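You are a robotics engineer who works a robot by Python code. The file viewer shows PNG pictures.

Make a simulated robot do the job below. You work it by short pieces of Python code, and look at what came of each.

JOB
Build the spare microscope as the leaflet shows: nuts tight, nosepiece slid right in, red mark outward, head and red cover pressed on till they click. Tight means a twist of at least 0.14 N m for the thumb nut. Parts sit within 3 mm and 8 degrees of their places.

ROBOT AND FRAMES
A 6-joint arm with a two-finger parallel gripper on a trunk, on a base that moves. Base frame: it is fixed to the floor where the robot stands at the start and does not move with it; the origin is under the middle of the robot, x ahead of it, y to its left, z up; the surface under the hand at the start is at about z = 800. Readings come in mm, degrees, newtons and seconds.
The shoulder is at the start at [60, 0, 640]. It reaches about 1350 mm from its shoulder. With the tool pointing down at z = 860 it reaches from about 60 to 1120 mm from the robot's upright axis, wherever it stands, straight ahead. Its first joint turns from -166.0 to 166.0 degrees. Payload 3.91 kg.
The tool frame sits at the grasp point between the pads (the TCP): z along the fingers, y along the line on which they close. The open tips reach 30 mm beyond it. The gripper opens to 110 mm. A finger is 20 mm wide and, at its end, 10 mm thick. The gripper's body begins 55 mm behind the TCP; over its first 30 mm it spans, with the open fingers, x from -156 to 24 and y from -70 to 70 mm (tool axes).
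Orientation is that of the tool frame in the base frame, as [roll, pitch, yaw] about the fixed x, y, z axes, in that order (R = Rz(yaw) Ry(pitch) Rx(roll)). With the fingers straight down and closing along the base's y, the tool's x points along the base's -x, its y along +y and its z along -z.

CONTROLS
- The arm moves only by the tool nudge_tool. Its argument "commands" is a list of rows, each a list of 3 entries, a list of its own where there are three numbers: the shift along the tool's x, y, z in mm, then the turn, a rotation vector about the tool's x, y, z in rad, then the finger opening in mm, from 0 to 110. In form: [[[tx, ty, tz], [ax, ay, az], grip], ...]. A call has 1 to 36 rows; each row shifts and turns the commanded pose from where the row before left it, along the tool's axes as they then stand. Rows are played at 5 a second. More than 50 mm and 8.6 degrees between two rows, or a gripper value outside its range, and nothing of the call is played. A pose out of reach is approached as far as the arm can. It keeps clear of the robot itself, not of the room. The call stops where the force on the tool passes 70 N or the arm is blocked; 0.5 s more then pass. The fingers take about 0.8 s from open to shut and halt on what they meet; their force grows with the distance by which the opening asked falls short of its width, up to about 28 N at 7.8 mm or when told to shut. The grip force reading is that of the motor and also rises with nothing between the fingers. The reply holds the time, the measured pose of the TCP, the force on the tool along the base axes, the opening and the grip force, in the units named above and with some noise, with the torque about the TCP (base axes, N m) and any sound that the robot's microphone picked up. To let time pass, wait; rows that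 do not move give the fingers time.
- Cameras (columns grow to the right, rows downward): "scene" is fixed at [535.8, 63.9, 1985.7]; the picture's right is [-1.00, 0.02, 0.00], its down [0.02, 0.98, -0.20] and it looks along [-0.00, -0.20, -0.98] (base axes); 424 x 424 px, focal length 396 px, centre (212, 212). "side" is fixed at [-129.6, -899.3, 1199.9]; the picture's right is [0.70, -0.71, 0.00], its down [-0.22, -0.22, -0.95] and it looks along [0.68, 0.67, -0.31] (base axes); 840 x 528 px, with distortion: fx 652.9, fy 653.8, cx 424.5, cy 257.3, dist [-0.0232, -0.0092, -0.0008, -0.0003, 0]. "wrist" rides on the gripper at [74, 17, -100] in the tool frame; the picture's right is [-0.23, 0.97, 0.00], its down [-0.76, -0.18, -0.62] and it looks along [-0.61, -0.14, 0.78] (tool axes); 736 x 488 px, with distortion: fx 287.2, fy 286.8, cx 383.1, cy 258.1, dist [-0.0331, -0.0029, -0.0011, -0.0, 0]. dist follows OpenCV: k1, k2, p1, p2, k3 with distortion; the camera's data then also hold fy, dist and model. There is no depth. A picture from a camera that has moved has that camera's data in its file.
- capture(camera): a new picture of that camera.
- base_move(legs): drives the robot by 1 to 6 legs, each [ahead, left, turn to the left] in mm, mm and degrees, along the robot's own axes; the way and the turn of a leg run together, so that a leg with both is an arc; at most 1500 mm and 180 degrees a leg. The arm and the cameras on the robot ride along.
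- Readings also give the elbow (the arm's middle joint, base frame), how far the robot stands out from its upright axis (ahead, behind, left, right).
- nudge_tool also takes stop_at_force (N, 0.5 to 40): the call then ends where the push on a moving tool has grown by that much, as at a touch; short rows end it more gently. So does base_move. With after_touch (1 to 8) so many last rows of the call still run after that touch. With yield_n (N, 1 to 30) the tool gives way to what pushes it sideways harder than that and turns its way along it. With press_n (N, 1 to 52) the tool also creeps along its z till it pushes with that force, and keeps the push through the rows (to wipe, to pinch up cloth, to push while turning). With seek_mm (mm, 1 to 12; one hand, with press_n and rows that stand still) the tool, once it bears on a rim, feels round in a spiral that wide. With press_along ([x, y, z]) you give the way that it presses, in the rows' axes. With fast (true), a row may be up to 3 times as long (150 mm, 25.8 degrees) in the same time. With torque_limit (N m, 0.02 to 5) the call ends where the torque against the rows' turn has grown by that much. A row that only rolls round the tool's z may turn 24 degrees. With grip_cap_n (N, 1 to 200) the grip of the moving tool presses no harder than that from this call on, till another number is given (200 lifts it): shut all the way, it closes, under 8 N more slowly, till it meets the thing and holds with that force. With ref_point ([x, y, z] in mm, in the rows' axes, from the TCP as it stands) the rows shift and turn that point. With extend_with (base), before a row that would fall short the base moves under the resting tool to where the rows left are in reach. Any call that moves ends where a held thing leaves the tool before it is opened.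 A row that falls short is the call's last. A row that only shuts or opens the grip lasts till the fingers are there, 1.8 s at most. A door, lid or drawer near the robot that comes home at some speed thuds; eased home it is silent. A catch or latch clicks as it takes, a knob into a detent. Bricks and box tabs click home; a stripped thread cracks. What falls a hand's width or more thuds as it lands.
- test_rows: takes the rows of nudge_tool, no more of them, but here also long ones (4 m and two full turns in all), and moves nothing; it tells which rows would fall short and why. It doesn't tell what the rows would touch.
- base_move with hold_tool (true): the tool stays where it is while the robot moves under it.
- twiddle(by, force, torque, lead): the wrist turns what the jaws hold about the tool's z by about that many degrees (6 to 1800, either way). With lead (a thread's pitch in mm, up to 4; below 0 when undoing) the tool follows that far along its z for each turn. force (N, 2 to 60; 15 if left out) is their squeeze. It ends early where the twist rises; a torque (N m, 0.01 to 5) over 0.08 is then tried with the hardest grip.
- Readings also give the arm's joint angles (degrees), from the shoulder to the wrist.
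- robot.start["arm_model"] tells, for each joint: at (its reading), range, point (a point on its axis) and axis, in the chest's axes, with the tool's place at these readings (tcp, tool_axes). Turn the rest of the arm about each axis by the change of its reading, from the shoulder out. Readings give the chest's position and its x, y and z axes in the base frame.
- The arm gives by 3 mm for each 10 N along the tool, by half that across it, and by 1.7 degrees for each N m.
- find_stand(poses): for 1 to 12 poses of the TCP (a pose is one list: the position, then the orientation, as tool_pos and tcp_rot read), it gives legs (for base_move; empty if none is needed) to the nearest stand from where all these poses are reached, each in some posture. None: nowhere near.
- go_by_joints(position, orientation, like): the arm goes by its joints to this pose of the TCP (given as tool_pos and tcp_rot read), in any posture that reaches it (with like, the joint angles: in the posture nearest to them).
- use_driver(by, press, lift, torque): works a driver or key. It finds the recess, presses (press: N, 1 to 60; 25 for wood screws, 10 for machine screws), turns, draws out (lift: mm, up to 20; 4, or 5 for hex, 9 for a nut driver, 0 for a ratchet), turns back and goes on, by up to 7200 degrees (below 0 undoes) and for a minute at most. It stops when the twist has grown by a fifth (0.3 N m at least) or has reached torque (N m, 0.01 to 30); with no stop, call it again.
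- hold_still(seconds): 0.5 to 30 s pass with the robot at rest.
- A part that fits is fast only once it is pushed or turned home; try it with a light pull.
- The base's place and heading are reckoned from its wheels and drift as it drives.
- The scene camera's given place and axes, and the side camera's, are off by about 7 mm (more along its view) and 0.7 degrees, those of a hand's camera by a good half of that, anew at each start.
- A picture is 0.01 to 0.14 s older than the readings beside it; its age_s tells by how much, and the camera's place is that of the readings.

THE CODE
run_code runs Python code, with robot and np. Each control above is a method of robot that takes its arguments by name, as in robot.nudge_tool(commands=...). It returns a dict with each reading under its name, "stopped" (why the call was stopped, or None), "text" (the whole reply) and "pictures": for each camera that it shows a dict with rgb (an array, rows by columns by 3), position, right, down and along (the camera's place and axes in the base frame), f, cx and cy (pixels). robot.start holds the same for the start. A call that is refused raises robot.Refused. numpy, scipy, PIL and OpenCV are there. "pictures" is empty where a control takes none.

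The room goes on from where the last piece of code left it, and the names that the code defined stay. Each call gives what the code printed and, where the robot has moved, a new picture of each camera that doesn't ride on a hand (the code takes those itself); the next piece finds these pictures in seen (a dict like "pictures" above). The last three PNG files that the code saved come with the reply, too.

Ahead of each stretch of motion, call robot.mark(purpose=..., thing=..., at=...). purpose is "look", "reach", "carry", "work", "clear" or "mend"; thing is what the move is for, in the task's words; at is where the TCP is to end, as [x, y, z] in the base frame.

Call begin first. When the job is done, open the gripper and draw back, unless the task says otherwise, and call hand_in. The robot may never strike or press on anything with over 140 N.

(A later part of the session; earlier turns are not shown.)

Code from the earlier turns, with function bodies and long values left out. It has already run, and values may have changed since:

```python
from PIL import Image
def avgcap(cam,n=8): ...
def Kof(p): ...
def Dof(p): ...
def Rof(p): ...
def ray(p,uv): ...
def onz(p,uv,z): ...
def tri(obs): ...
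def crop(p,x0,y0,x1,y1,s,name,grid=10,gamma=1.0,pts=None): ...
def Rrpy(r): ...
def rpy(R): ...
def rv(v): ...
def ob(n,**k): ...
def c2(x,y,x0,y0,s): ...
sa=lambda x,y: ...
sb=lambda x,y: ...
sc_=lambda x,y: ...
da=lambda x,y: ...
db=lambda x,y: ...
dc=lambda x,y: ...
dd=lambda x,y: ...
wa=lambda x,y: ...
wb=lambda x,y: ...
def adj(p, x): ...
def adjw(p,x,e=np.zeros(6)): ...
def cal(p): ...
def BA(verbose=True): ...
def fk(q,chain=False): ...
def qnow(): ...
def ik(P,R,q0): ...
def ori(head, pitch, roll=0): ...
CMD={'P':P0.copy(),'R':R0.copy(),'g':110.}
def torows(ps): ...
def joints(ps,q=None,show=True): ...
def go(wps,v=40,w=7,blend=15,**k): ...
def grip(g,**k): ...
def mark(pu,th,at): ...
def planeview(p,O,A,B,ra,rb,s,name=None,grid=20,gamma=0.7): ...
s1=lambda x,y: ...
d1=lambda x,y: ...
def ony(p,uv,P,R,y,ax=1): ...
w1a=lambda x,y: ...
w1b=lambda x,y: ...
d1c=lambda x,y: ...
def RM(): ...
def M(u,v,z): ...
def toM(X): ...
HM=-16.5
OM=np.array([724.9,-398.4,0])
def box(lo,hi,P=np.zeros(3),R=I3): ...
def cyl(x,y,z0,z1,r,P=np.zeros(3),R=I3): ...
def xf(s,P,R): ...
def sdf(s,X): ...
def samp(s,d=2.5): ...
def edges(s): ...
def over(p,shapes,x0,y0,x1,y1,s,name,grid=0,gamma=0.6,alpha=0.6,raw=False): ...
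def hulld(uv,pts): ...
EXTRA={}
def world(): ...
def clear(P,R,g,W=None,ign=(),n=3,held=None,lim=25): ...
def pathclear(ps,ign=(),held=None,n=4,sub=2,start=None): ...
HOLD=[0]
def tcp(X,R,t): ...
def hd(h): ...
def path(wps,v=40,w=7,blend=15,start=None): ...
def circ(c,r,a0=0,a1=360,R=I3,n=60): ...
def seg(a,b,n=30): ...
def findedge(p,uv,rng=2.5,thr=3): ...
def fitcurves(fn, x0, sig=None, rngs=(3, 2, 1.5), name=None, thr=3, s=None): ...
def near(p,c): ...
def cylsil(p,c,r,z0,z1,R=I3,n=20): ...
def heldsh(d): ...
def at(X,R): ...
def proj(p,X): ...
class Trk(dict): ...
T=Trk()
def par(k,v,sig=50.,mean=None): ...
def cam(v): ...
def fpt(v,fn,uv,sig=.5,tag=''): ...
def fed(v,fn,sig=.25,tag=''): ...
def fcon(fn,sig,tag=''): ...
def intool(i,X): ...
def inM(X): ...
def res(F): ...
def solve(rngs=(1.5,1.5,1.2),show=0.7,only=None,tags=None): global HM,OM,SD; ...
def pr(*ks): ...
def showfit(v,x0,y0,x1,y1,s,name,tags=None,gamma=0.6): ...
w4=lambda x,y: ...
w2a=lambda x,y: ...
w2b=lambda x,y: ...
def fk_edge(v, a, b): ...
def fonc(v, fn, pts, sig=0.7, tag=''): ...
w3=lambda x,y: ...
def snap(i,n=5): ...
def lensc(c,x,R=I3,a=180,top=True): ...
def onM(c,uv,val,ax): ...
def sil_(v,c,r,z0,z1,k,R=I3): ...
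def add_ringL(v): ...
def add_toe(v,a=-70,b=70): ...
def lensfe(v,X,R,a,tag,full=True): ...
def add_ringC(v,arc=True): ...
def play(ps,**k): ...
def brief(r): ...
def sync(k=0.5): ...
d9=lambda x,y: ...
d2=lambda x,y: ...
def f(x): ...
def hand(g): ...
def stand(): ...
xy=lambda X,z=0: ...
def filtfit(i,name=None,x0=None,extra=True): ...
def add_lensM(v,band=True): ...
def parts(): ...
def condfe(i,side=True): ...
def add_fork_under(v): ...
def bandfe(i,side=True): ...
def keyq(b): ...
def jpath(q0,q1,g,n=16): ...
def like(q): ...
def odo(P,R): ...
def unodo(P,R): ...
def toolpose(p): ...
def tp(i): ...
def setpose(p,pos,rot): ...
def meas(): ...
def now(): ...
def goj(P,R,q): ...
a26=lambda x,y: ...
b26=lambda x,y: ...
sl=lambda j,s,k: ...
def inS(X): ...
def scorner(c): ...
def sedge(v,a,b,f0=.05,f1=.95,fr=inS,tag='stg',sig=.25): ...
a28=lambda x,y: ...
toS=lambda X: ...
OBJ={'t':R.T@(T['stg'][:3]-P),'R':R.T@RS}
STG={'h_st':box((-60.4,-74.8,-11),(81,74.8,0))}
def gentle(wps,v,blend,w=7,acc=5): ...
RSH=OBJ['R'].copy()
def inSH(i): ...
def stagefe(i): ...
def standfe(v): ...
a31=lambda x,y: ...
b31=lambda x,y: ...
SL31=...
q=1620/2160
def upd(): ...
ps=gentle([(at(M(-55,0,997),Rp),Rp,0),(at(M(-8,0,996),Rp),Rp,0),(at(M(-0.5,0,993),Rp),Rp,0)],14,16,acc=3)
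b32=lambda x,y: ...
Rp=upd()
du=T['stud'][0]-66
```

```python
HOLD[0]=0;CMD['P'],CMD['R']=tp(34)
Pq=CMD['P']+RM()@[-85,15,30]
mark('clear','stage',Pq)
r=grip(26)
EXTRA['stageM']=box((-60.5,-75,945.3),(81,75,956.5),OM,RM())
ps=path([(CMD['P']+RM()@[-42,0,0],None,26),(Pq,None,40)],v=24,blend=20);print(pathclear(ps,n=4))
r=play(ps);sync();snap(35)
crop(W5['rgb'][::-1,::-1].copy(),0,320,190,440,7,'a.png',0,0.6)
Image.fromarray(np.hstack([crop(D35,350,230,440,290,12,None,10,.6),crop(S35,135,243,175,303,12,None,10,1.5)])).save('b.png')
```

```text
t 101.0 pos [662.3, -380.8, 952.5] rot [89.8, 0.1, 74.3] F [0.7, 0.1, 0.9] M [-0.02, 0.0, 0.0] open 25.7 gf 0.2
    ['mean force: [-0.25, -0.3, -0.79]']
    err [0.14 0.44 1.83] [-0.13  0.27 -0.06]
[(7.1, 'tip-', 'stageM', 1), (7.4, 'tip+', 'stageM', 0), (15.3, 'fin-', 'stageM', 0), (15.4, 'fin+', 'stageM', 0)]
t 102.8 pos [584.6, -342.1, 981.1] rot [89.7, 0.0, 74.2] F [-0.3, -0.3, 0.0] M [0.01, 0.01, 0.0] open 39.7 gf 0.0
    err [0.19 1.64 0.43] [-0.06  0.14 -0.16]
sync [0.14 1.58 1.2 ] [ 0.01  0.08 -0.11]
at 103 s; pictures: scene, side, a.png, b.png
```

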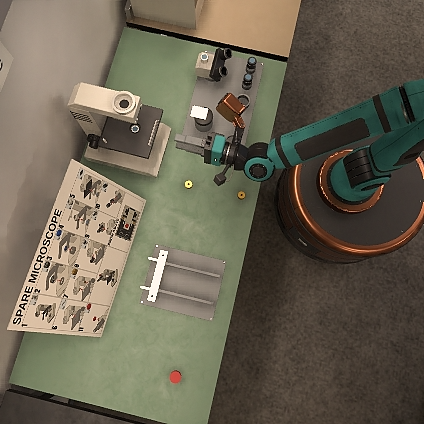

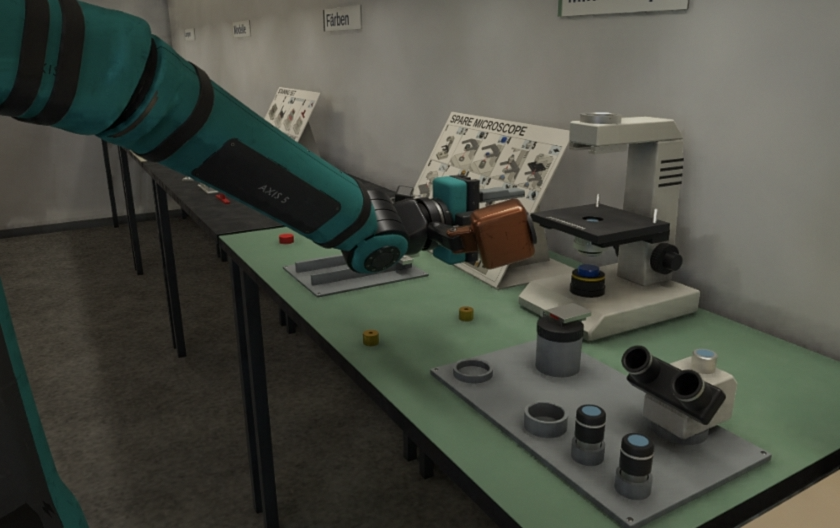

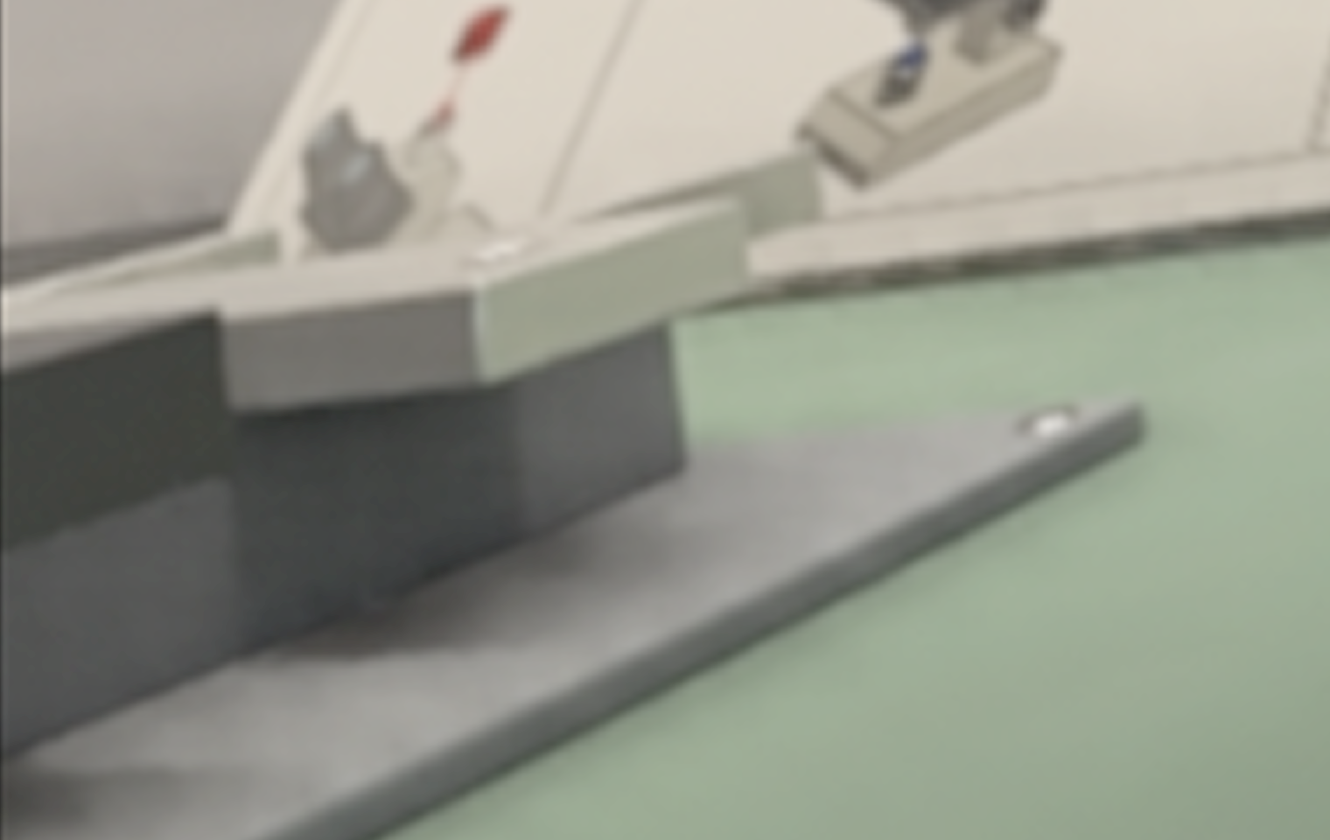

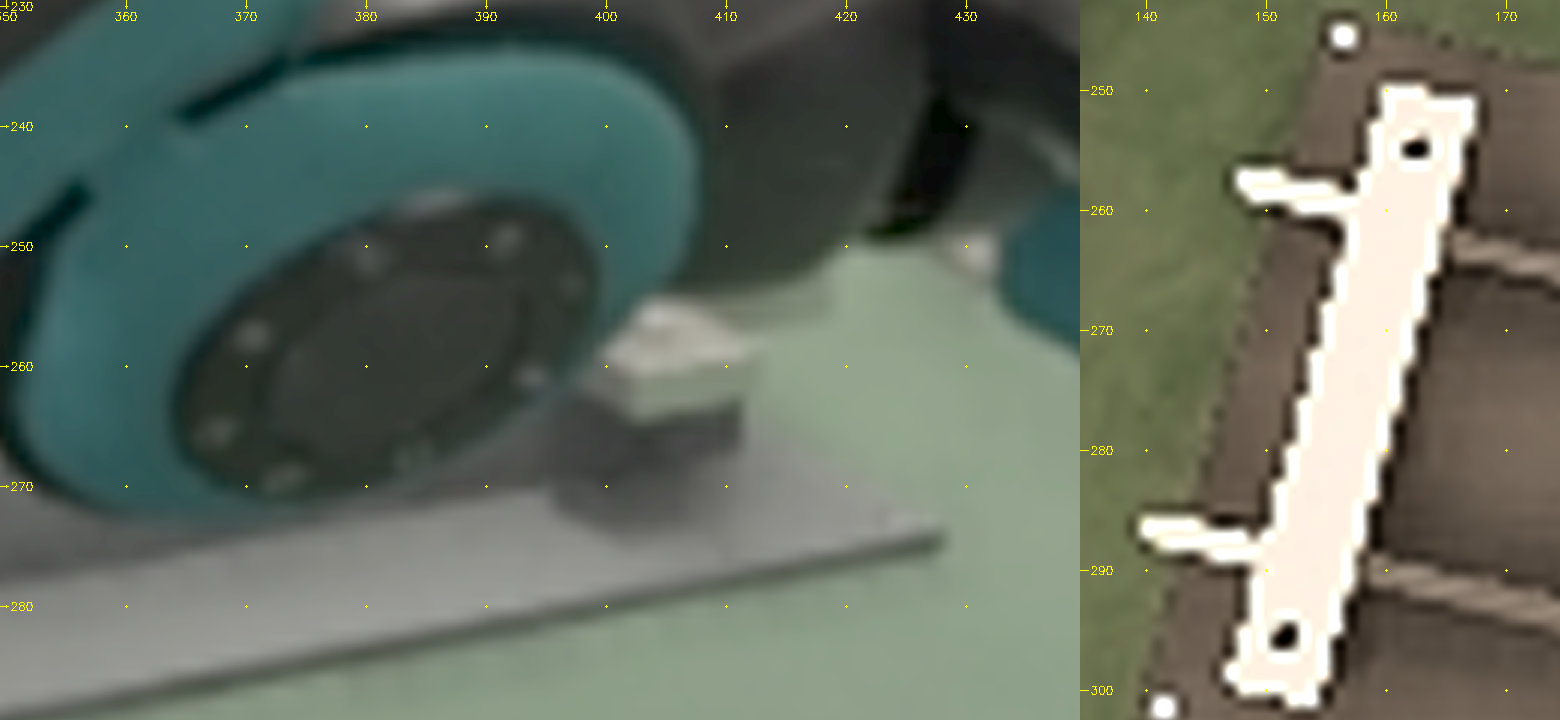

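```python
Bc=(T['bar_hL']+T['bar_hR'])/2;d=T['bar_hL']-T['bar_hR'];HB=np.degrees(np.arctan2(d[1],d[0]))-90;print(Bc,HB,np.linalg.norm(d))
RB=rv([0,0,np.radians(HB+180)])   # bar frame as it will lie on the stand: prongs toward -x
BAR={'h_bar':box((-11.3,-74,-8),(11.3,74,0)),'h_p1':box((-40,39,-8),(-11,45,0)),'h_p2':box((-40,-45,-8),(-11,-39,0))}
W=world()
def barpose(C,Rb,th,dz=-8,dv=-65):
    R=Rb@ori(90,th,180);return tcp(C+Rb@[0,dv,dz],R,(0,0,30)),R
for th in(60,64,68,72):
    P,R=barpose(Bc,RB,th);print(th,'pick',clear(P,R,36,W,('bar',)),ik(P,R,np.array([-35,30,80,0,90,-40.]))[0].round())
    for z in(968,990):
        P,R=barpose(M(66,0,z),RM(),th);print('   place',clear(P,R,30,W,('stageM','studR','cross')),ik(P,R,np.array([15,30,70,0,90,90.]))[0].round())
Pg,Rg=barpose(Bc,RB,66);Pp=Pg+[0,0,55]
q1=ik(Pp,Rg,np.array([-35,30,80,0,90,-40.]))[0];ps=jpath(qnow(),q1,40);print(pathclear(ps,sub=1));print([toM(p[0]).round() for p in ps[::2]])
```

```text
[679.36   2.92 833.51] -14.893317116820555 120.05359745454676
60 pick [(10.2, 'tip+', 'supL'), (10.7, 'tip-', 'supL'), (12.5, 'tip+', 'tray2')] [-36.  38.  62. -19. 103. -40.]
   place [(11.1, 'tip-', 'forkR')] [16. 23. 73. 30. 85. 88.]
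   place [] [16. 23. 71. 30. 87. 89.]
64 pick [(9.8, 'tip+', 'supL'), (10.2, 'tip-', 'supL'), (13.1, 'tip+', 'tray2')] [-35.  37.  63. -17. 100. -40.]
   place [(11.8, 'tip-', 'forkR'), (18.2, 'cam', 'arm')] [14. 23. 72. 26. 85. 89.]
   place [] [14. 23. 70. 26. 87. 90.]
68 pick [(9.4, 'tip+', 'supL'), (9.9, 'tip-', 'supL'), (13.8, 'tip+', 'tray2')] [-34.  35.  65. -14.  96. -40.]
   place [(10.5, 'cam', 'arm'), (12.5, 'tip-', 'forkR')] [13. 23. 71. 22. 85. 91.]
   place [] [13. 23. 69. 22. 88. 92.]
72 pick [(9.1, 'tip+', 'supL'), (9.6, 'tip-', 'supL'), (14.4, 'tip+', 'tray2')] [-34.  34.  67. -12.  93. -41.]
   place [(5.7, 'cam', 'arm'), (13.2, 'tip-', 'forkR'), (16.6, 'stalk', 'arm')] [12. 23. 71. 18. 86. 92.]
   place [] [12. 23. 68. 18. 88. 93.]
[]
[array([-133.,   74.,  984.]), array([-106.,  181.,  976.]), array([-99., 272., 958.]), array([-104.,  341.,  936.]), array([-115.,  388.,  915.]), array([-126.,  417.,  899.]), array([-138.,  433.,  894.]), array([-151.,  444.,  900.])]
at 103 s; pictures: none, as the robot has not moved
```

```python
Pg,Rg=barpose(Bc,RB,68);Pp=Pg+[0,0,48];q1=ik(Pp,Rg,np.array([-35,30,80,0,90,-40.]))[0]
ps=jpath(qnow(),q1,40);print(pathclear(ps,sub=1))
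mark('reach','clip bar',Pg)
r=goj(Pp,Rg,q1);snap(36)
over(W36,[xf(s,Bc,RB) for s in BAR.values()],180,0,600,320,3.5,'a.png',20,0.9,.3);
```

```text
[(22.9, 'tip+', 'bar', 12)]
t 108.1 pos [698.7, 75.6, 901.3] rot [179.9, -22.1, -104.8] F [0.2, 1.1, -0.1] M [-0.02, 0.0, -0.03] open 39.7 gf 0.1
[-34.6, 34.3, 0.0, 61.2, -14.4, 101.0, -41.4] [0.07 0.24 0.14]
at 108 s; pictures: scene, side, a.png
```

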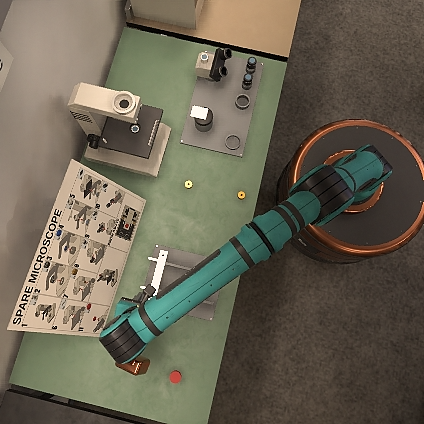

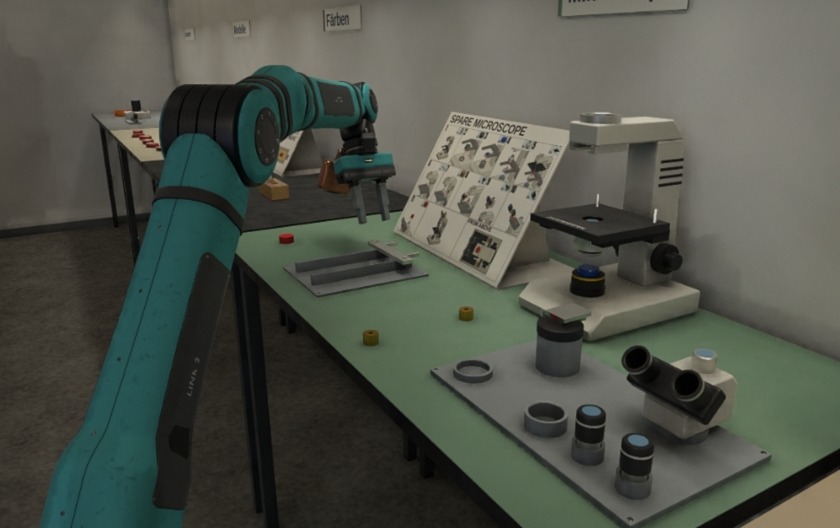

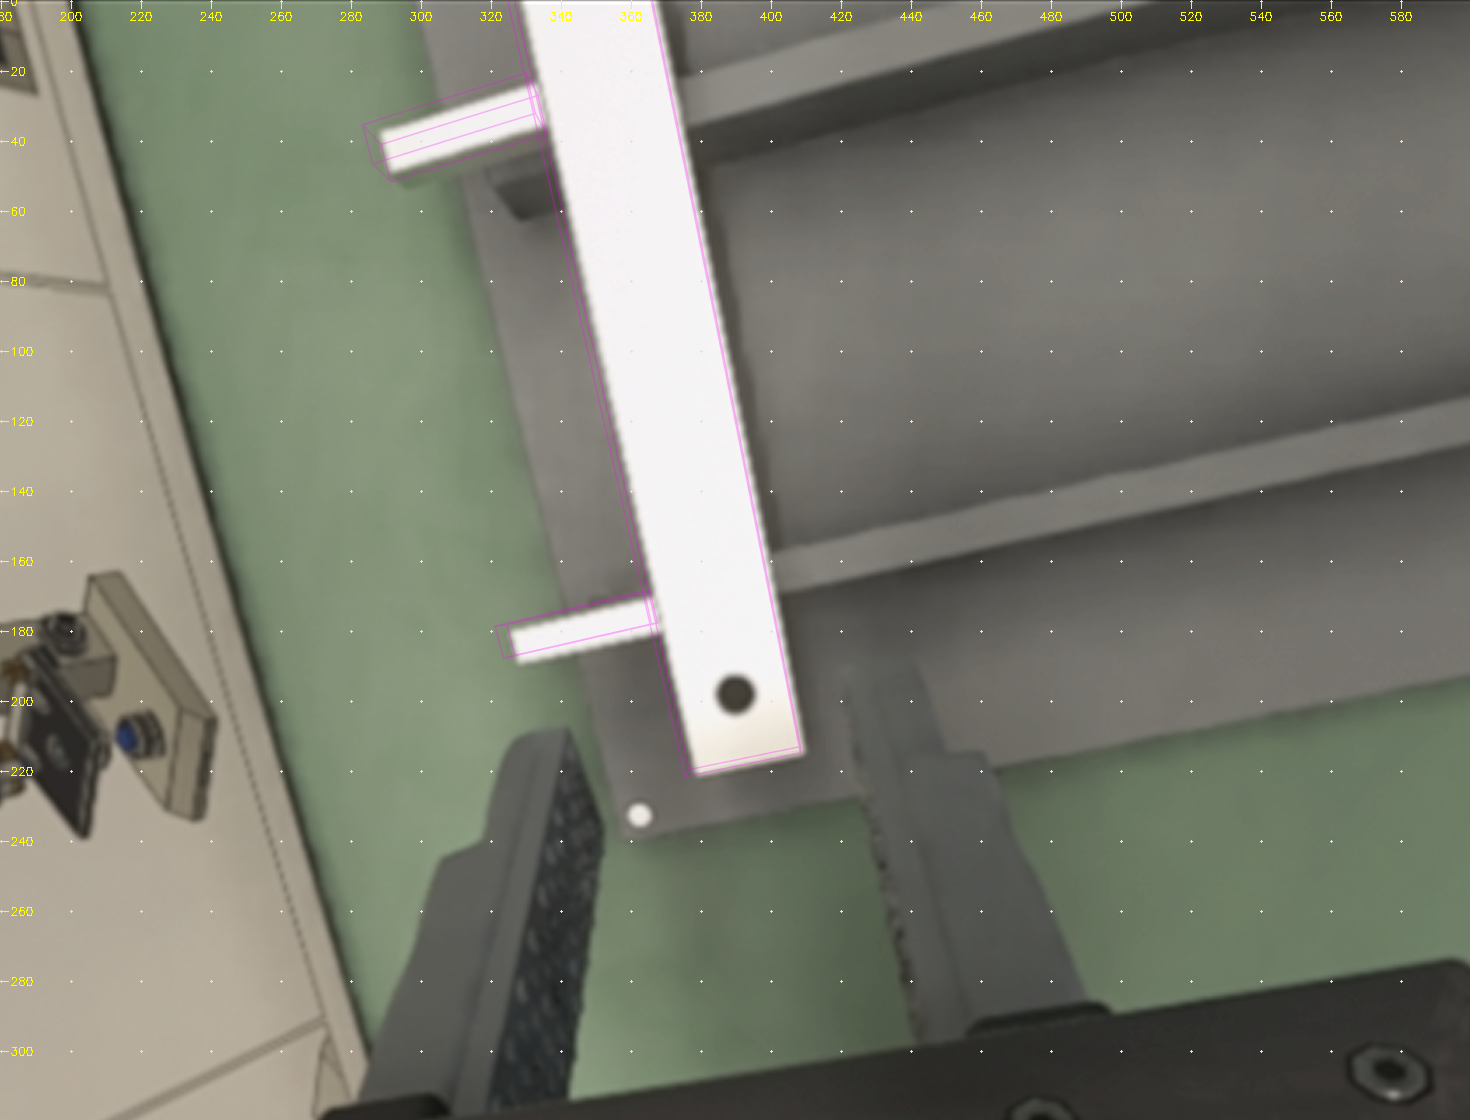

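```python
par('bar',[*Bc,HB+180]);par('bdim',[11,74.5,3.8,38,38.5,45.5],[2,2,1,3,2,2])
def inB(X): s=T['bar'];return np.array(X,float)@rv([0,0,np.radians(s[3])]).T+s[:3]
fcon(lambda:T['bar_hL']-inB((0,-60,0)),.2,'bar');fcon(lambda:T['bar_hR']-inB((0,60,0)),.2,'bar')
def barfe(v,f,tag,v0=-72,v1=48,end=True):
    b=lambda:T['bdim']
    fed(v,lambda:f(seg((b()[0],v0,0),(b()[0],v1,0))),.2,tag=tag);fed(v,lambda:f(seg((-b()[0],-35,0),(-b()[0],min(v1,35),0))),.2,tag=tag)
    fed(v,lambda:f(circ((0,-60,0),b()[2],n=24)),.2,tag=tag)
    for j in(4,5): fed(v,lambda j=j:f(seg((-14,-b()[j],0),(-35,-b()[j],0))),.4,tag=tag)
    if end: fed(v,lambda:f(seg((-9,-b()[1],0),(9,-b()[1],0))),tag=tag)
fpt('W36',lambda:T['bar_hL'],c2(735,694,180,0,3.5),.4,'bar')
w5=lambda x,y:(735-c2(x,y,0,320,7)[0],487-c2(x,y,0,320,7)[1])
par('bth',[8.]);fpt('W5',lambda:inB((T['bdim'][0],T['bdim'][1],0)),w5(476,290),.7,'bar');fpt('W5',lambda:inB((T['bdim'][0],T['bdim'][1],-T['bth'][0])),w5(485,383),.7,'bar');fpt('W5',lambda:inB((-T['bdim'][0],T['bdim'][1],0)),w5(741,200),.7,'bar')
solve((0,0),tags=('bar',),only=['bar','bar_hL','bar_hR','e36','bth'],show=0)
barfe('W36',inB,'bar');solve((1.5,1.2),show=0);pr('bar','bdim','bth','e36','odo')
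Bc=T['bar'][:3].copy();RB=rv([0,0,np.radians(T['bar'][3])]);CMD['P'],CMD['R']=tp(36)
Pg,Rg=barpose(Bc,RB,68,-8,-64.5)
r=go([(Pg,Rg,34)],v=16)
r=grip(0);HOLD[0]=22;sync(0.4);P,R=CMD['P'],CMD['R'];del EXTRA['bar']
OBJ={'t':R.T@(Bc-P),'R':Rg.T@RB};OBJ['t'][1]=0;print(OBJ['t'])
mark('carry','clip bar',barpose(M(66,0,965),RM(),68)[0])
r=go([(CMD['P']+[-4,-2,30],None)],v=12);snap(37,4)
Image.fromarray(np.hstack([over(W37,[xf(s,*toolpose(W37)) for s in heldsh(BAR).values()],260,0,480,260,3,None,0,.9,.3),over(D37,[xf(s,*toolpose(W37)) for s in heldsh(BAR).values()],340,190,440,268,10,None,0,.6,.3)])).save('a.png')
```

```text
bar [678.83   3.2  833.45 165.12] +- [0.68 0.61 0.44 0.13]
bdim [10.79 73.62  3.6  38.   39.4  45.86] +- [0.08 0.16 0.08 3.   0.24 0.2 ]
bth [7.54] +- [0.47]
e36 [ 0.74 -0.62  0.13 -0.01 -0.01  0.01] +- [0.64 0.6  0.88 0.12 0.12 0.12]
odo [-1.55  1.4   0.23 -0.27] +- [0.51 0.5  0.43 0.08]
t 109.6 pos [697.3, 74.8, 853.4] rot [179.8, -22.2, -104.3] F [-0.6, 0.5, -0.5] M [0.01, -0.02, 0.03] open 33.8 gf 0.1
    err [-0.76 -0.66  0.36] [-0.15  0.23  0.24]
t 110.1 pos [696.9, 74.7, 853.6] rot [-179.7, -22.2, -104.3] F [0.7, 0.1, -0.1] M [-0.02, 0.04, 0.04] open 21.7 gf 28.4
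    ['mean force: [0.23, -0.06, 0.2]']
    err [-1.16 -0.75  0.56] [-0.26 -0.22  0.42]
sync [-0.95 -0.34  0.69] [-0.25 -0.18  0.35]
[62.42  0.   47.  ]
t 111.5 pos [694.5, 71.6, 882.4] rot [-179.7, -21.9, -104.5] F [0.4, -0.3, -1.0] M [0.04, 0.0, 0.01] open 21.7 gf 27.9
    err [ 0.81 -1.71 -0.92] [ 0.13 -0.22  0.08]
at 112 s; pictures: scene, side, a.png
```

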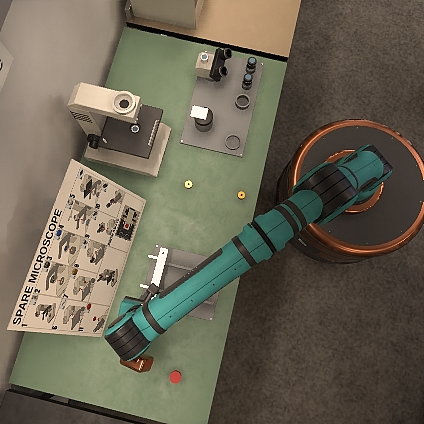

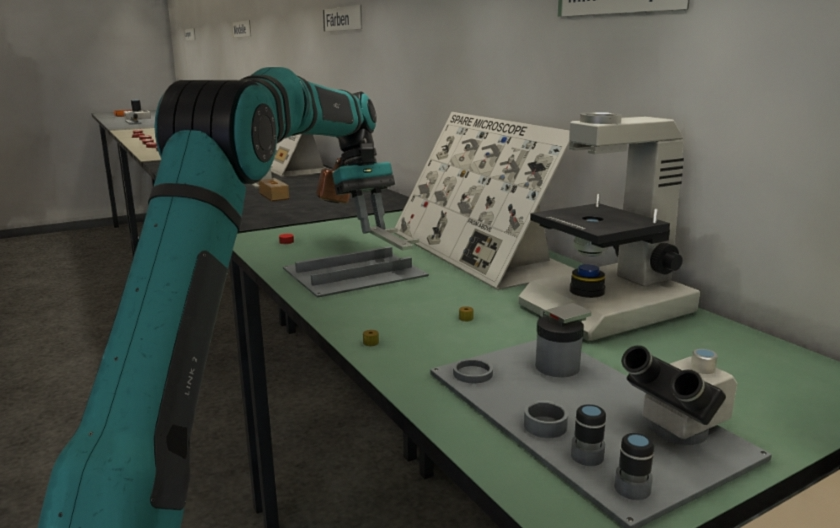

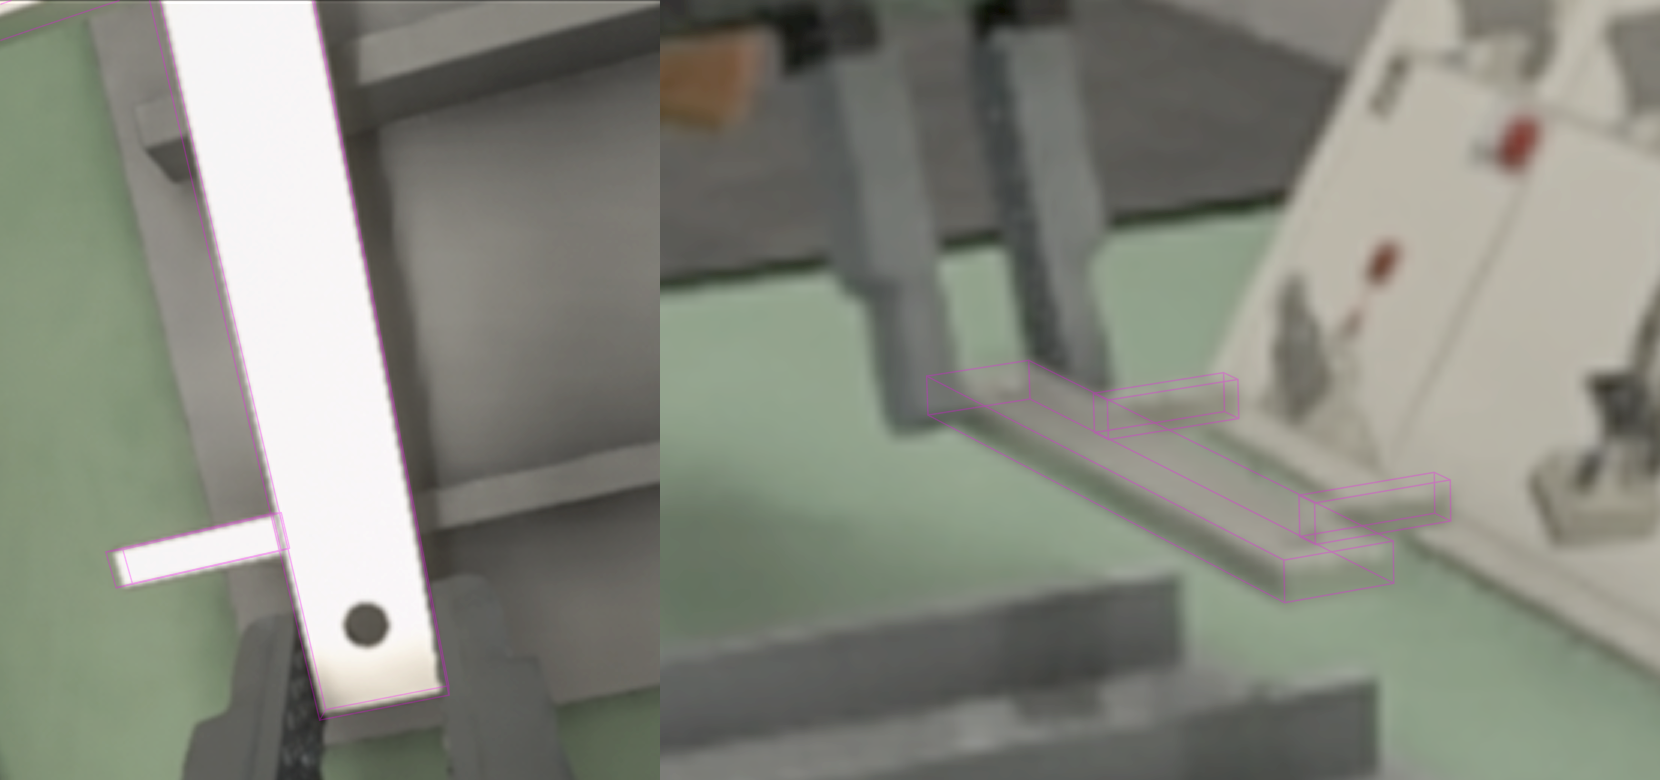

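```python
sync(0.3)
def Rbar(a): return rv([0,0,np.radians(HM+a)])@OBJ['R'].T
Rp=Rbar(0);tz=at(M(0,0,0),Rp)[2]
wps=[(M(-185,400,900+tz),Rbar(160),0),(M(-235,250,950+tz),Rbar(100),0),(M(-215,50,990+tz),Rbar(40),0),(M(-120,-75,998+tz),Rbar(3),0),(at(M(0,-3,996),Rp),Rp,0),(at(M(44,0,992),Rp),Rp,0)]
ps=gentle(wps,30,70,w=8,acc=4);print(pathclear(ps,held=heldsh(BAR),n=6,sub=1));joints(ps)
print(robot.test_rows(commands=torows(ps))['text'] if len(ps)<=36 else len(ps))
```

```text
sync [ 0.77 -0.94 -0.77] [ 0.   -0.2   0.07]
[(6.2, 'tip+', 'studR', 31), (9.9, 'h_bar', 'studL', 31), (9.9, 'h_bar', 'studR', 31), (24.1, 'tip+', 'stageM', 31), (24.1, 'tip-', 'stageM', 31)]
n 32 end [14. 20. 73. 22. 87. 91.] min [-34.   2.  64. -14.  84. -40.] max [ 14.  34.  96.  22. 104.  91.] step [3. 3. 4. 3. 1. 7.]
every row is in reach
at 112 s; pictures: scene, side
```

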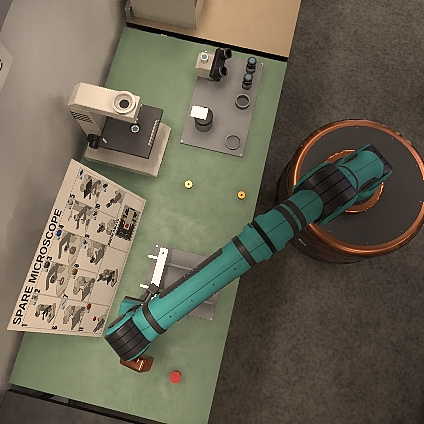

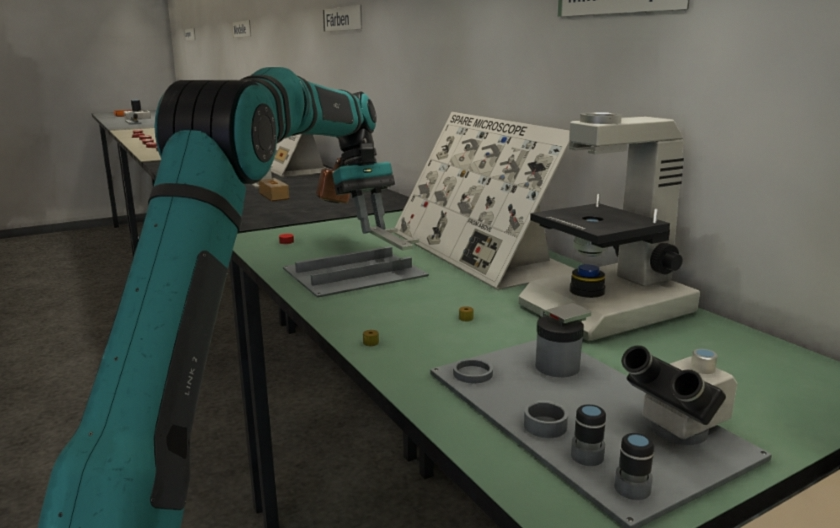

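```python
wps[-1]=(at(M(65.5,0,993.5),Rp),Rp,0)
ps=gentle(wps,30,70,w=8,acc=4);print(len(ps),pathclear(ps[-8:],held=heldsh(BAR),n=4,start=ps[-9]))
r=play(ps);snap(38)
Image.fromarray(np.hstack([over(W38,[xf(s,*toolpose(W38)) for s in heldsh(BAR).values()]+[EXTRA['stageM'],stand()['studR']],260,40,560,300,3,None,0,.7,.3),over(D38,[xf(s,*toolpose(W38)) for s in heldsh(BAR).values()],575,160,685,238,10,None,0,.6,.3)])).save('a.png')
crop(W38,0,0,736,400,2,'b.png',20,.7);
```

```text
33 [(7.0, 'h_bar', 'studL', 6), (7.0, 'h_bar', 'studR', 6), (8.2, 'tip+', 'studR', 5), (11.2, 'h_bar', 'column', 7)]
t 119.4 pos [774.0, -491.5, 1011.4] rot [-179.8, -22.1, 74.2] F [0.4, 0.0, -0.7] M [-0.07, 0.03, -0.06] open 21.7 gf 27.9
    err [ 0.78 -1.26 -2.07] [0.15 0.15 0.04]
at 119 s; pictures: scene, side, a.png, b.png
```

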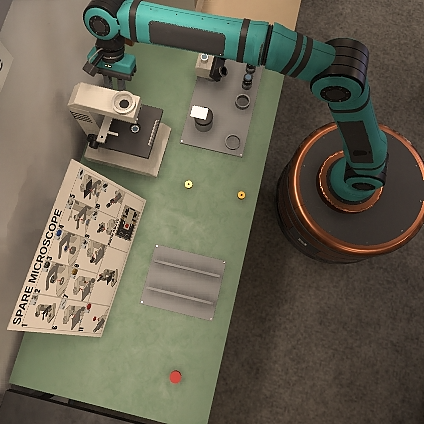

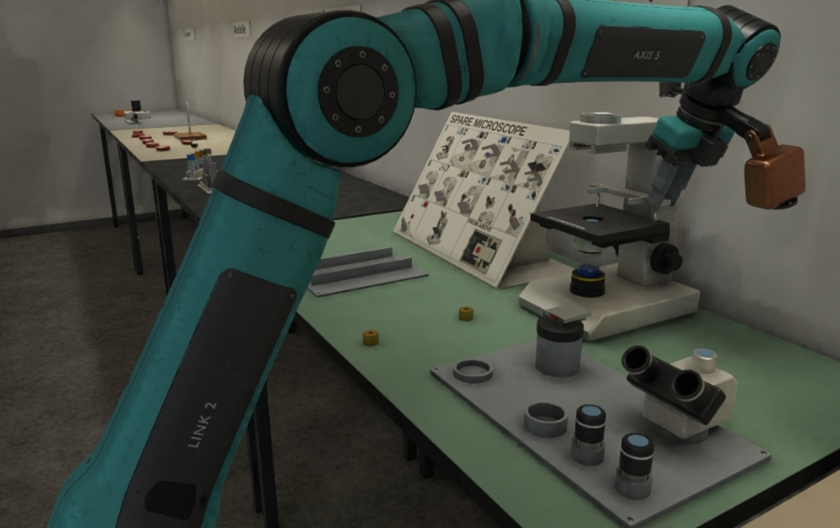

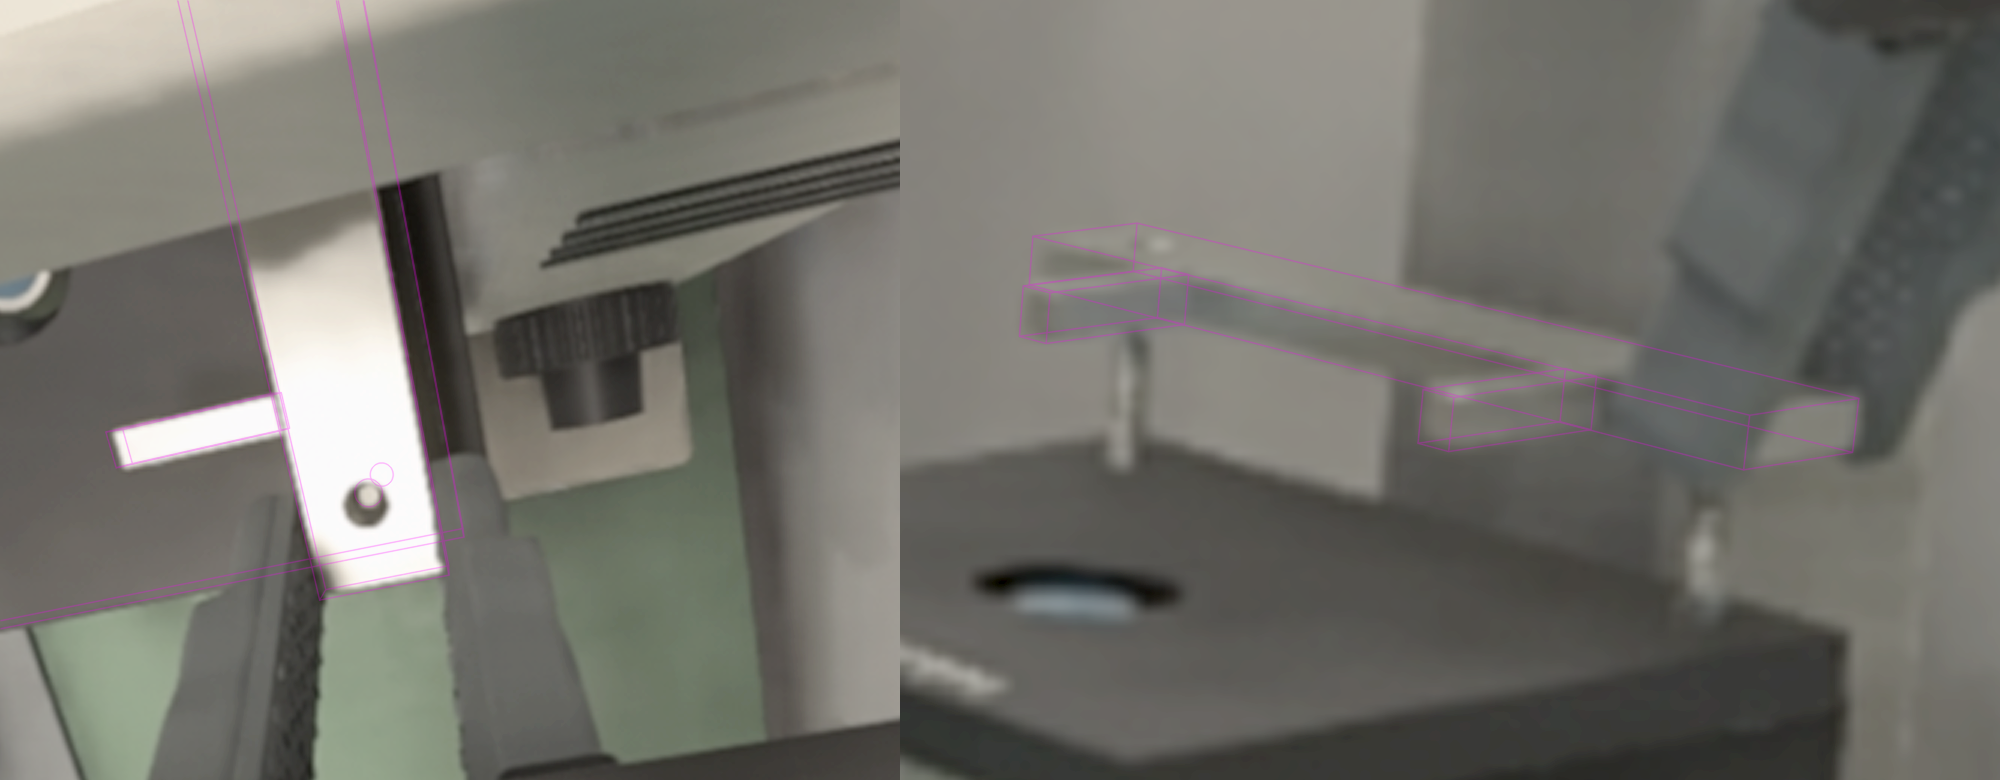

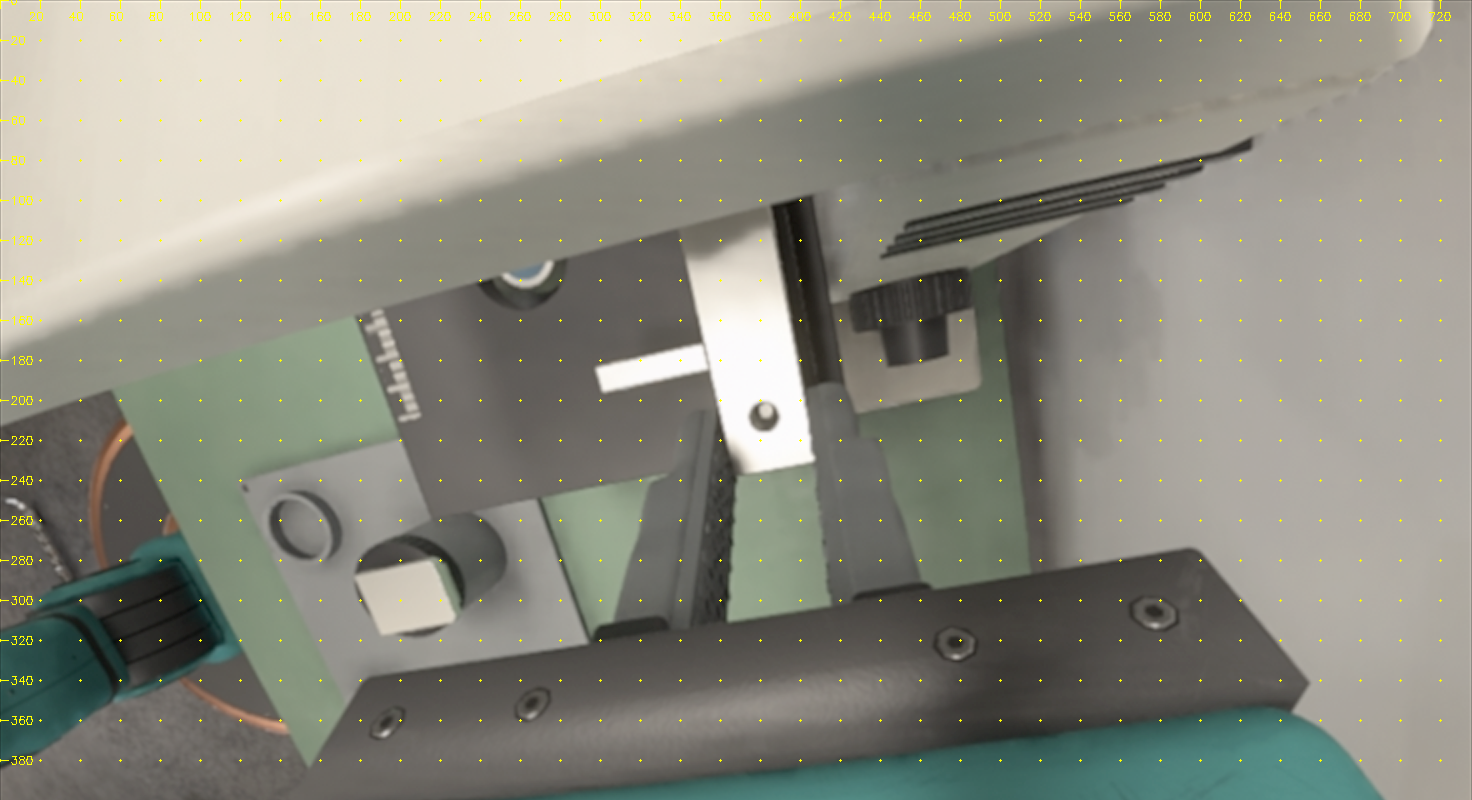

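```python
RBH=OBJ['R'].copy();par('bh',[*OBJ['t'],0,0,0],[1,.3,1,1,.5,.3])
def inBH(i): return lambda X:intool(i,np.array(X,float)@(RBH@rv(np.radians(T['bh'][3:]))).T+T['bh'][:3])
barfe('W37',inBH(37),'bh',-50,40);barfe('W38',inBH(38),'bh',-50,-15)
a38=lambda x,y:c2(x,y,260,40,3);d38=lambda x,y:c2(x-900,y,575,160,10)
fpt('W38',lambda:inM(T['stud']*[1,-1,1]),a38(369,496),.4,'stud');fpt('D38',lambda:inBH(38)((0,60,0)),d38(1159,243),.4,'bh');fpt('D38',lambda:inBH(38)((T['bdim'][0],-T['bdim'][1],0)),d38(1859,398),.5,'bh')
fed('D38',lambda:inBH(38)(seg((T['bdim'][0],-45,0),(T['bdim'][0],0,0))),tag='bh');fed('D37',lambda:inBH(37)(seg((T['bdim'][0],-50,-7.6),(T['bdim'][0],70,-7.6))),tag='bh')
par('stM',[0,-.5,956.6,0],[1,1,1,.5])
def inSM(X): s=T['stM'];return inM(np.array(X,float)@rv([0,0,np.radians(s[3])]).T+s[:3])
k=dict(fr=inSM,tag='stM')
sedge('W38',(0,-1,0),(1,-1,0),.03,.7,**k);sedge('W38',(0,-1,0),(0,1,0),.02,.4,**k)
for v in('D35','D38'): sedge(v,(0,1,0),(1,1,0),**k);sedge(v,(0,-1,0),(1,-1,0),.1,.9,**k);fed(v,lambda:inSM(circ((0,0,0),T['sdim'][4],-80,130)),tag='stM')
sedge('D38',(0,1,0),(0,-1,0),**k);sedge('S36',(0,1,1),(0,-1,1),**k);sedge('S36',(0,1,1),(1,1,1),**k)
solve((2,1.5,1.2),show=0);pr('bh','e38','stM','odo','stud');print(toM(inBH(38)([(0,60,0),(0,-60,0)])))
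showfit('W38',180,100,460,280,5,'a.png',gamma=.9);
```

```text
bh [62.23  0.45 47.92 -0.09 -0.1  -0.48] +- [0.27 0.1  0.43 0.28 0.48 0.07]
e38 [ 0.27  0.58  0.88  0.03  0.02 -0.02] +- [0.5  0.45 0.48 0.12 0.12 0.12]
stM [  0.95  -0.34 956.89  -0.05] +- [0.35 0.22 0.28 0.17]
odo [-1.62  1.34  0.4  -0.23] +- [0.47 0.46 0.4  0.07]
stud [ 65.98  59.92 978.13] +- [0.27 0.12 0.31]
[[ 67.55  60.02 992.2 ]
 [ 66.78 -59.97 992.2 ]]
at 119 s; pictures: a.png
```

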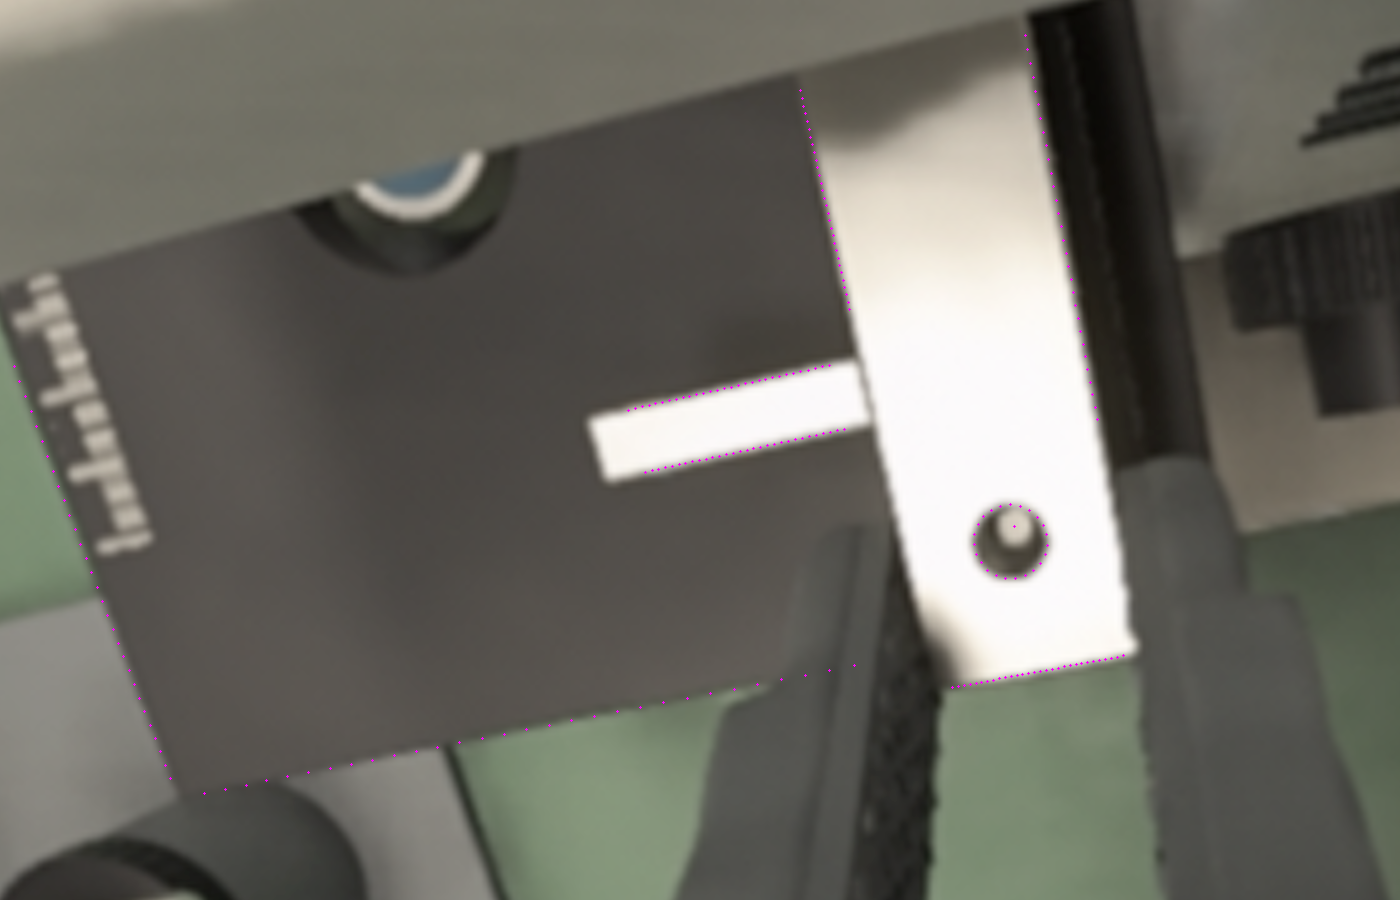

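```python
OBJ.update(t=T['bh'][:3].copy(),R=RBH@rv(np.radians(T['bh'][3:])));Rp=RM()@OBJ['R'].T;CMD['P'],CMD['R']=tp(38)
r=go([(at(M(66,0,988.5),Rp),Rp,0),(at(M(66,0,966),Rp),Rp,0)],v=2.5,w=.5,blend=1,stop_at_force=3.5);snap(39,4)
P,R=toolpose(W39);print(toM(P+R@OBJ['t']))
Image.fromarray(np.hstack([over(W39,[xf(s,P,R) for s in heldsh(BAR).values()],260,40,560,300,3,None,0,.9,.3),over(D39,[xf(s,P,R) for s in heldsh(BAR).values()],575,170,685,248,10,None,0,.6,.2)])).save('a.png')
```

```text
t 122.4 pos [774.3, -489.8, 989.3] rot [179.8, -22.0, 74.9] F [-0.3, -1.0, -1.1] M [-0.08, 0.02, -0.01] open 21.7 gf 28.3
    ["stopped in row 13: the force on the tool changed by as much as was asked; the commanded pose now lies on the row's line, as far along as the tool got"]
    err [0.63 0.9  2.7 ] [-0.16 -0.25  0.16]
[ 66.16   1.08 968.58]
at 122 s; pictures: scene, side, a.png
```

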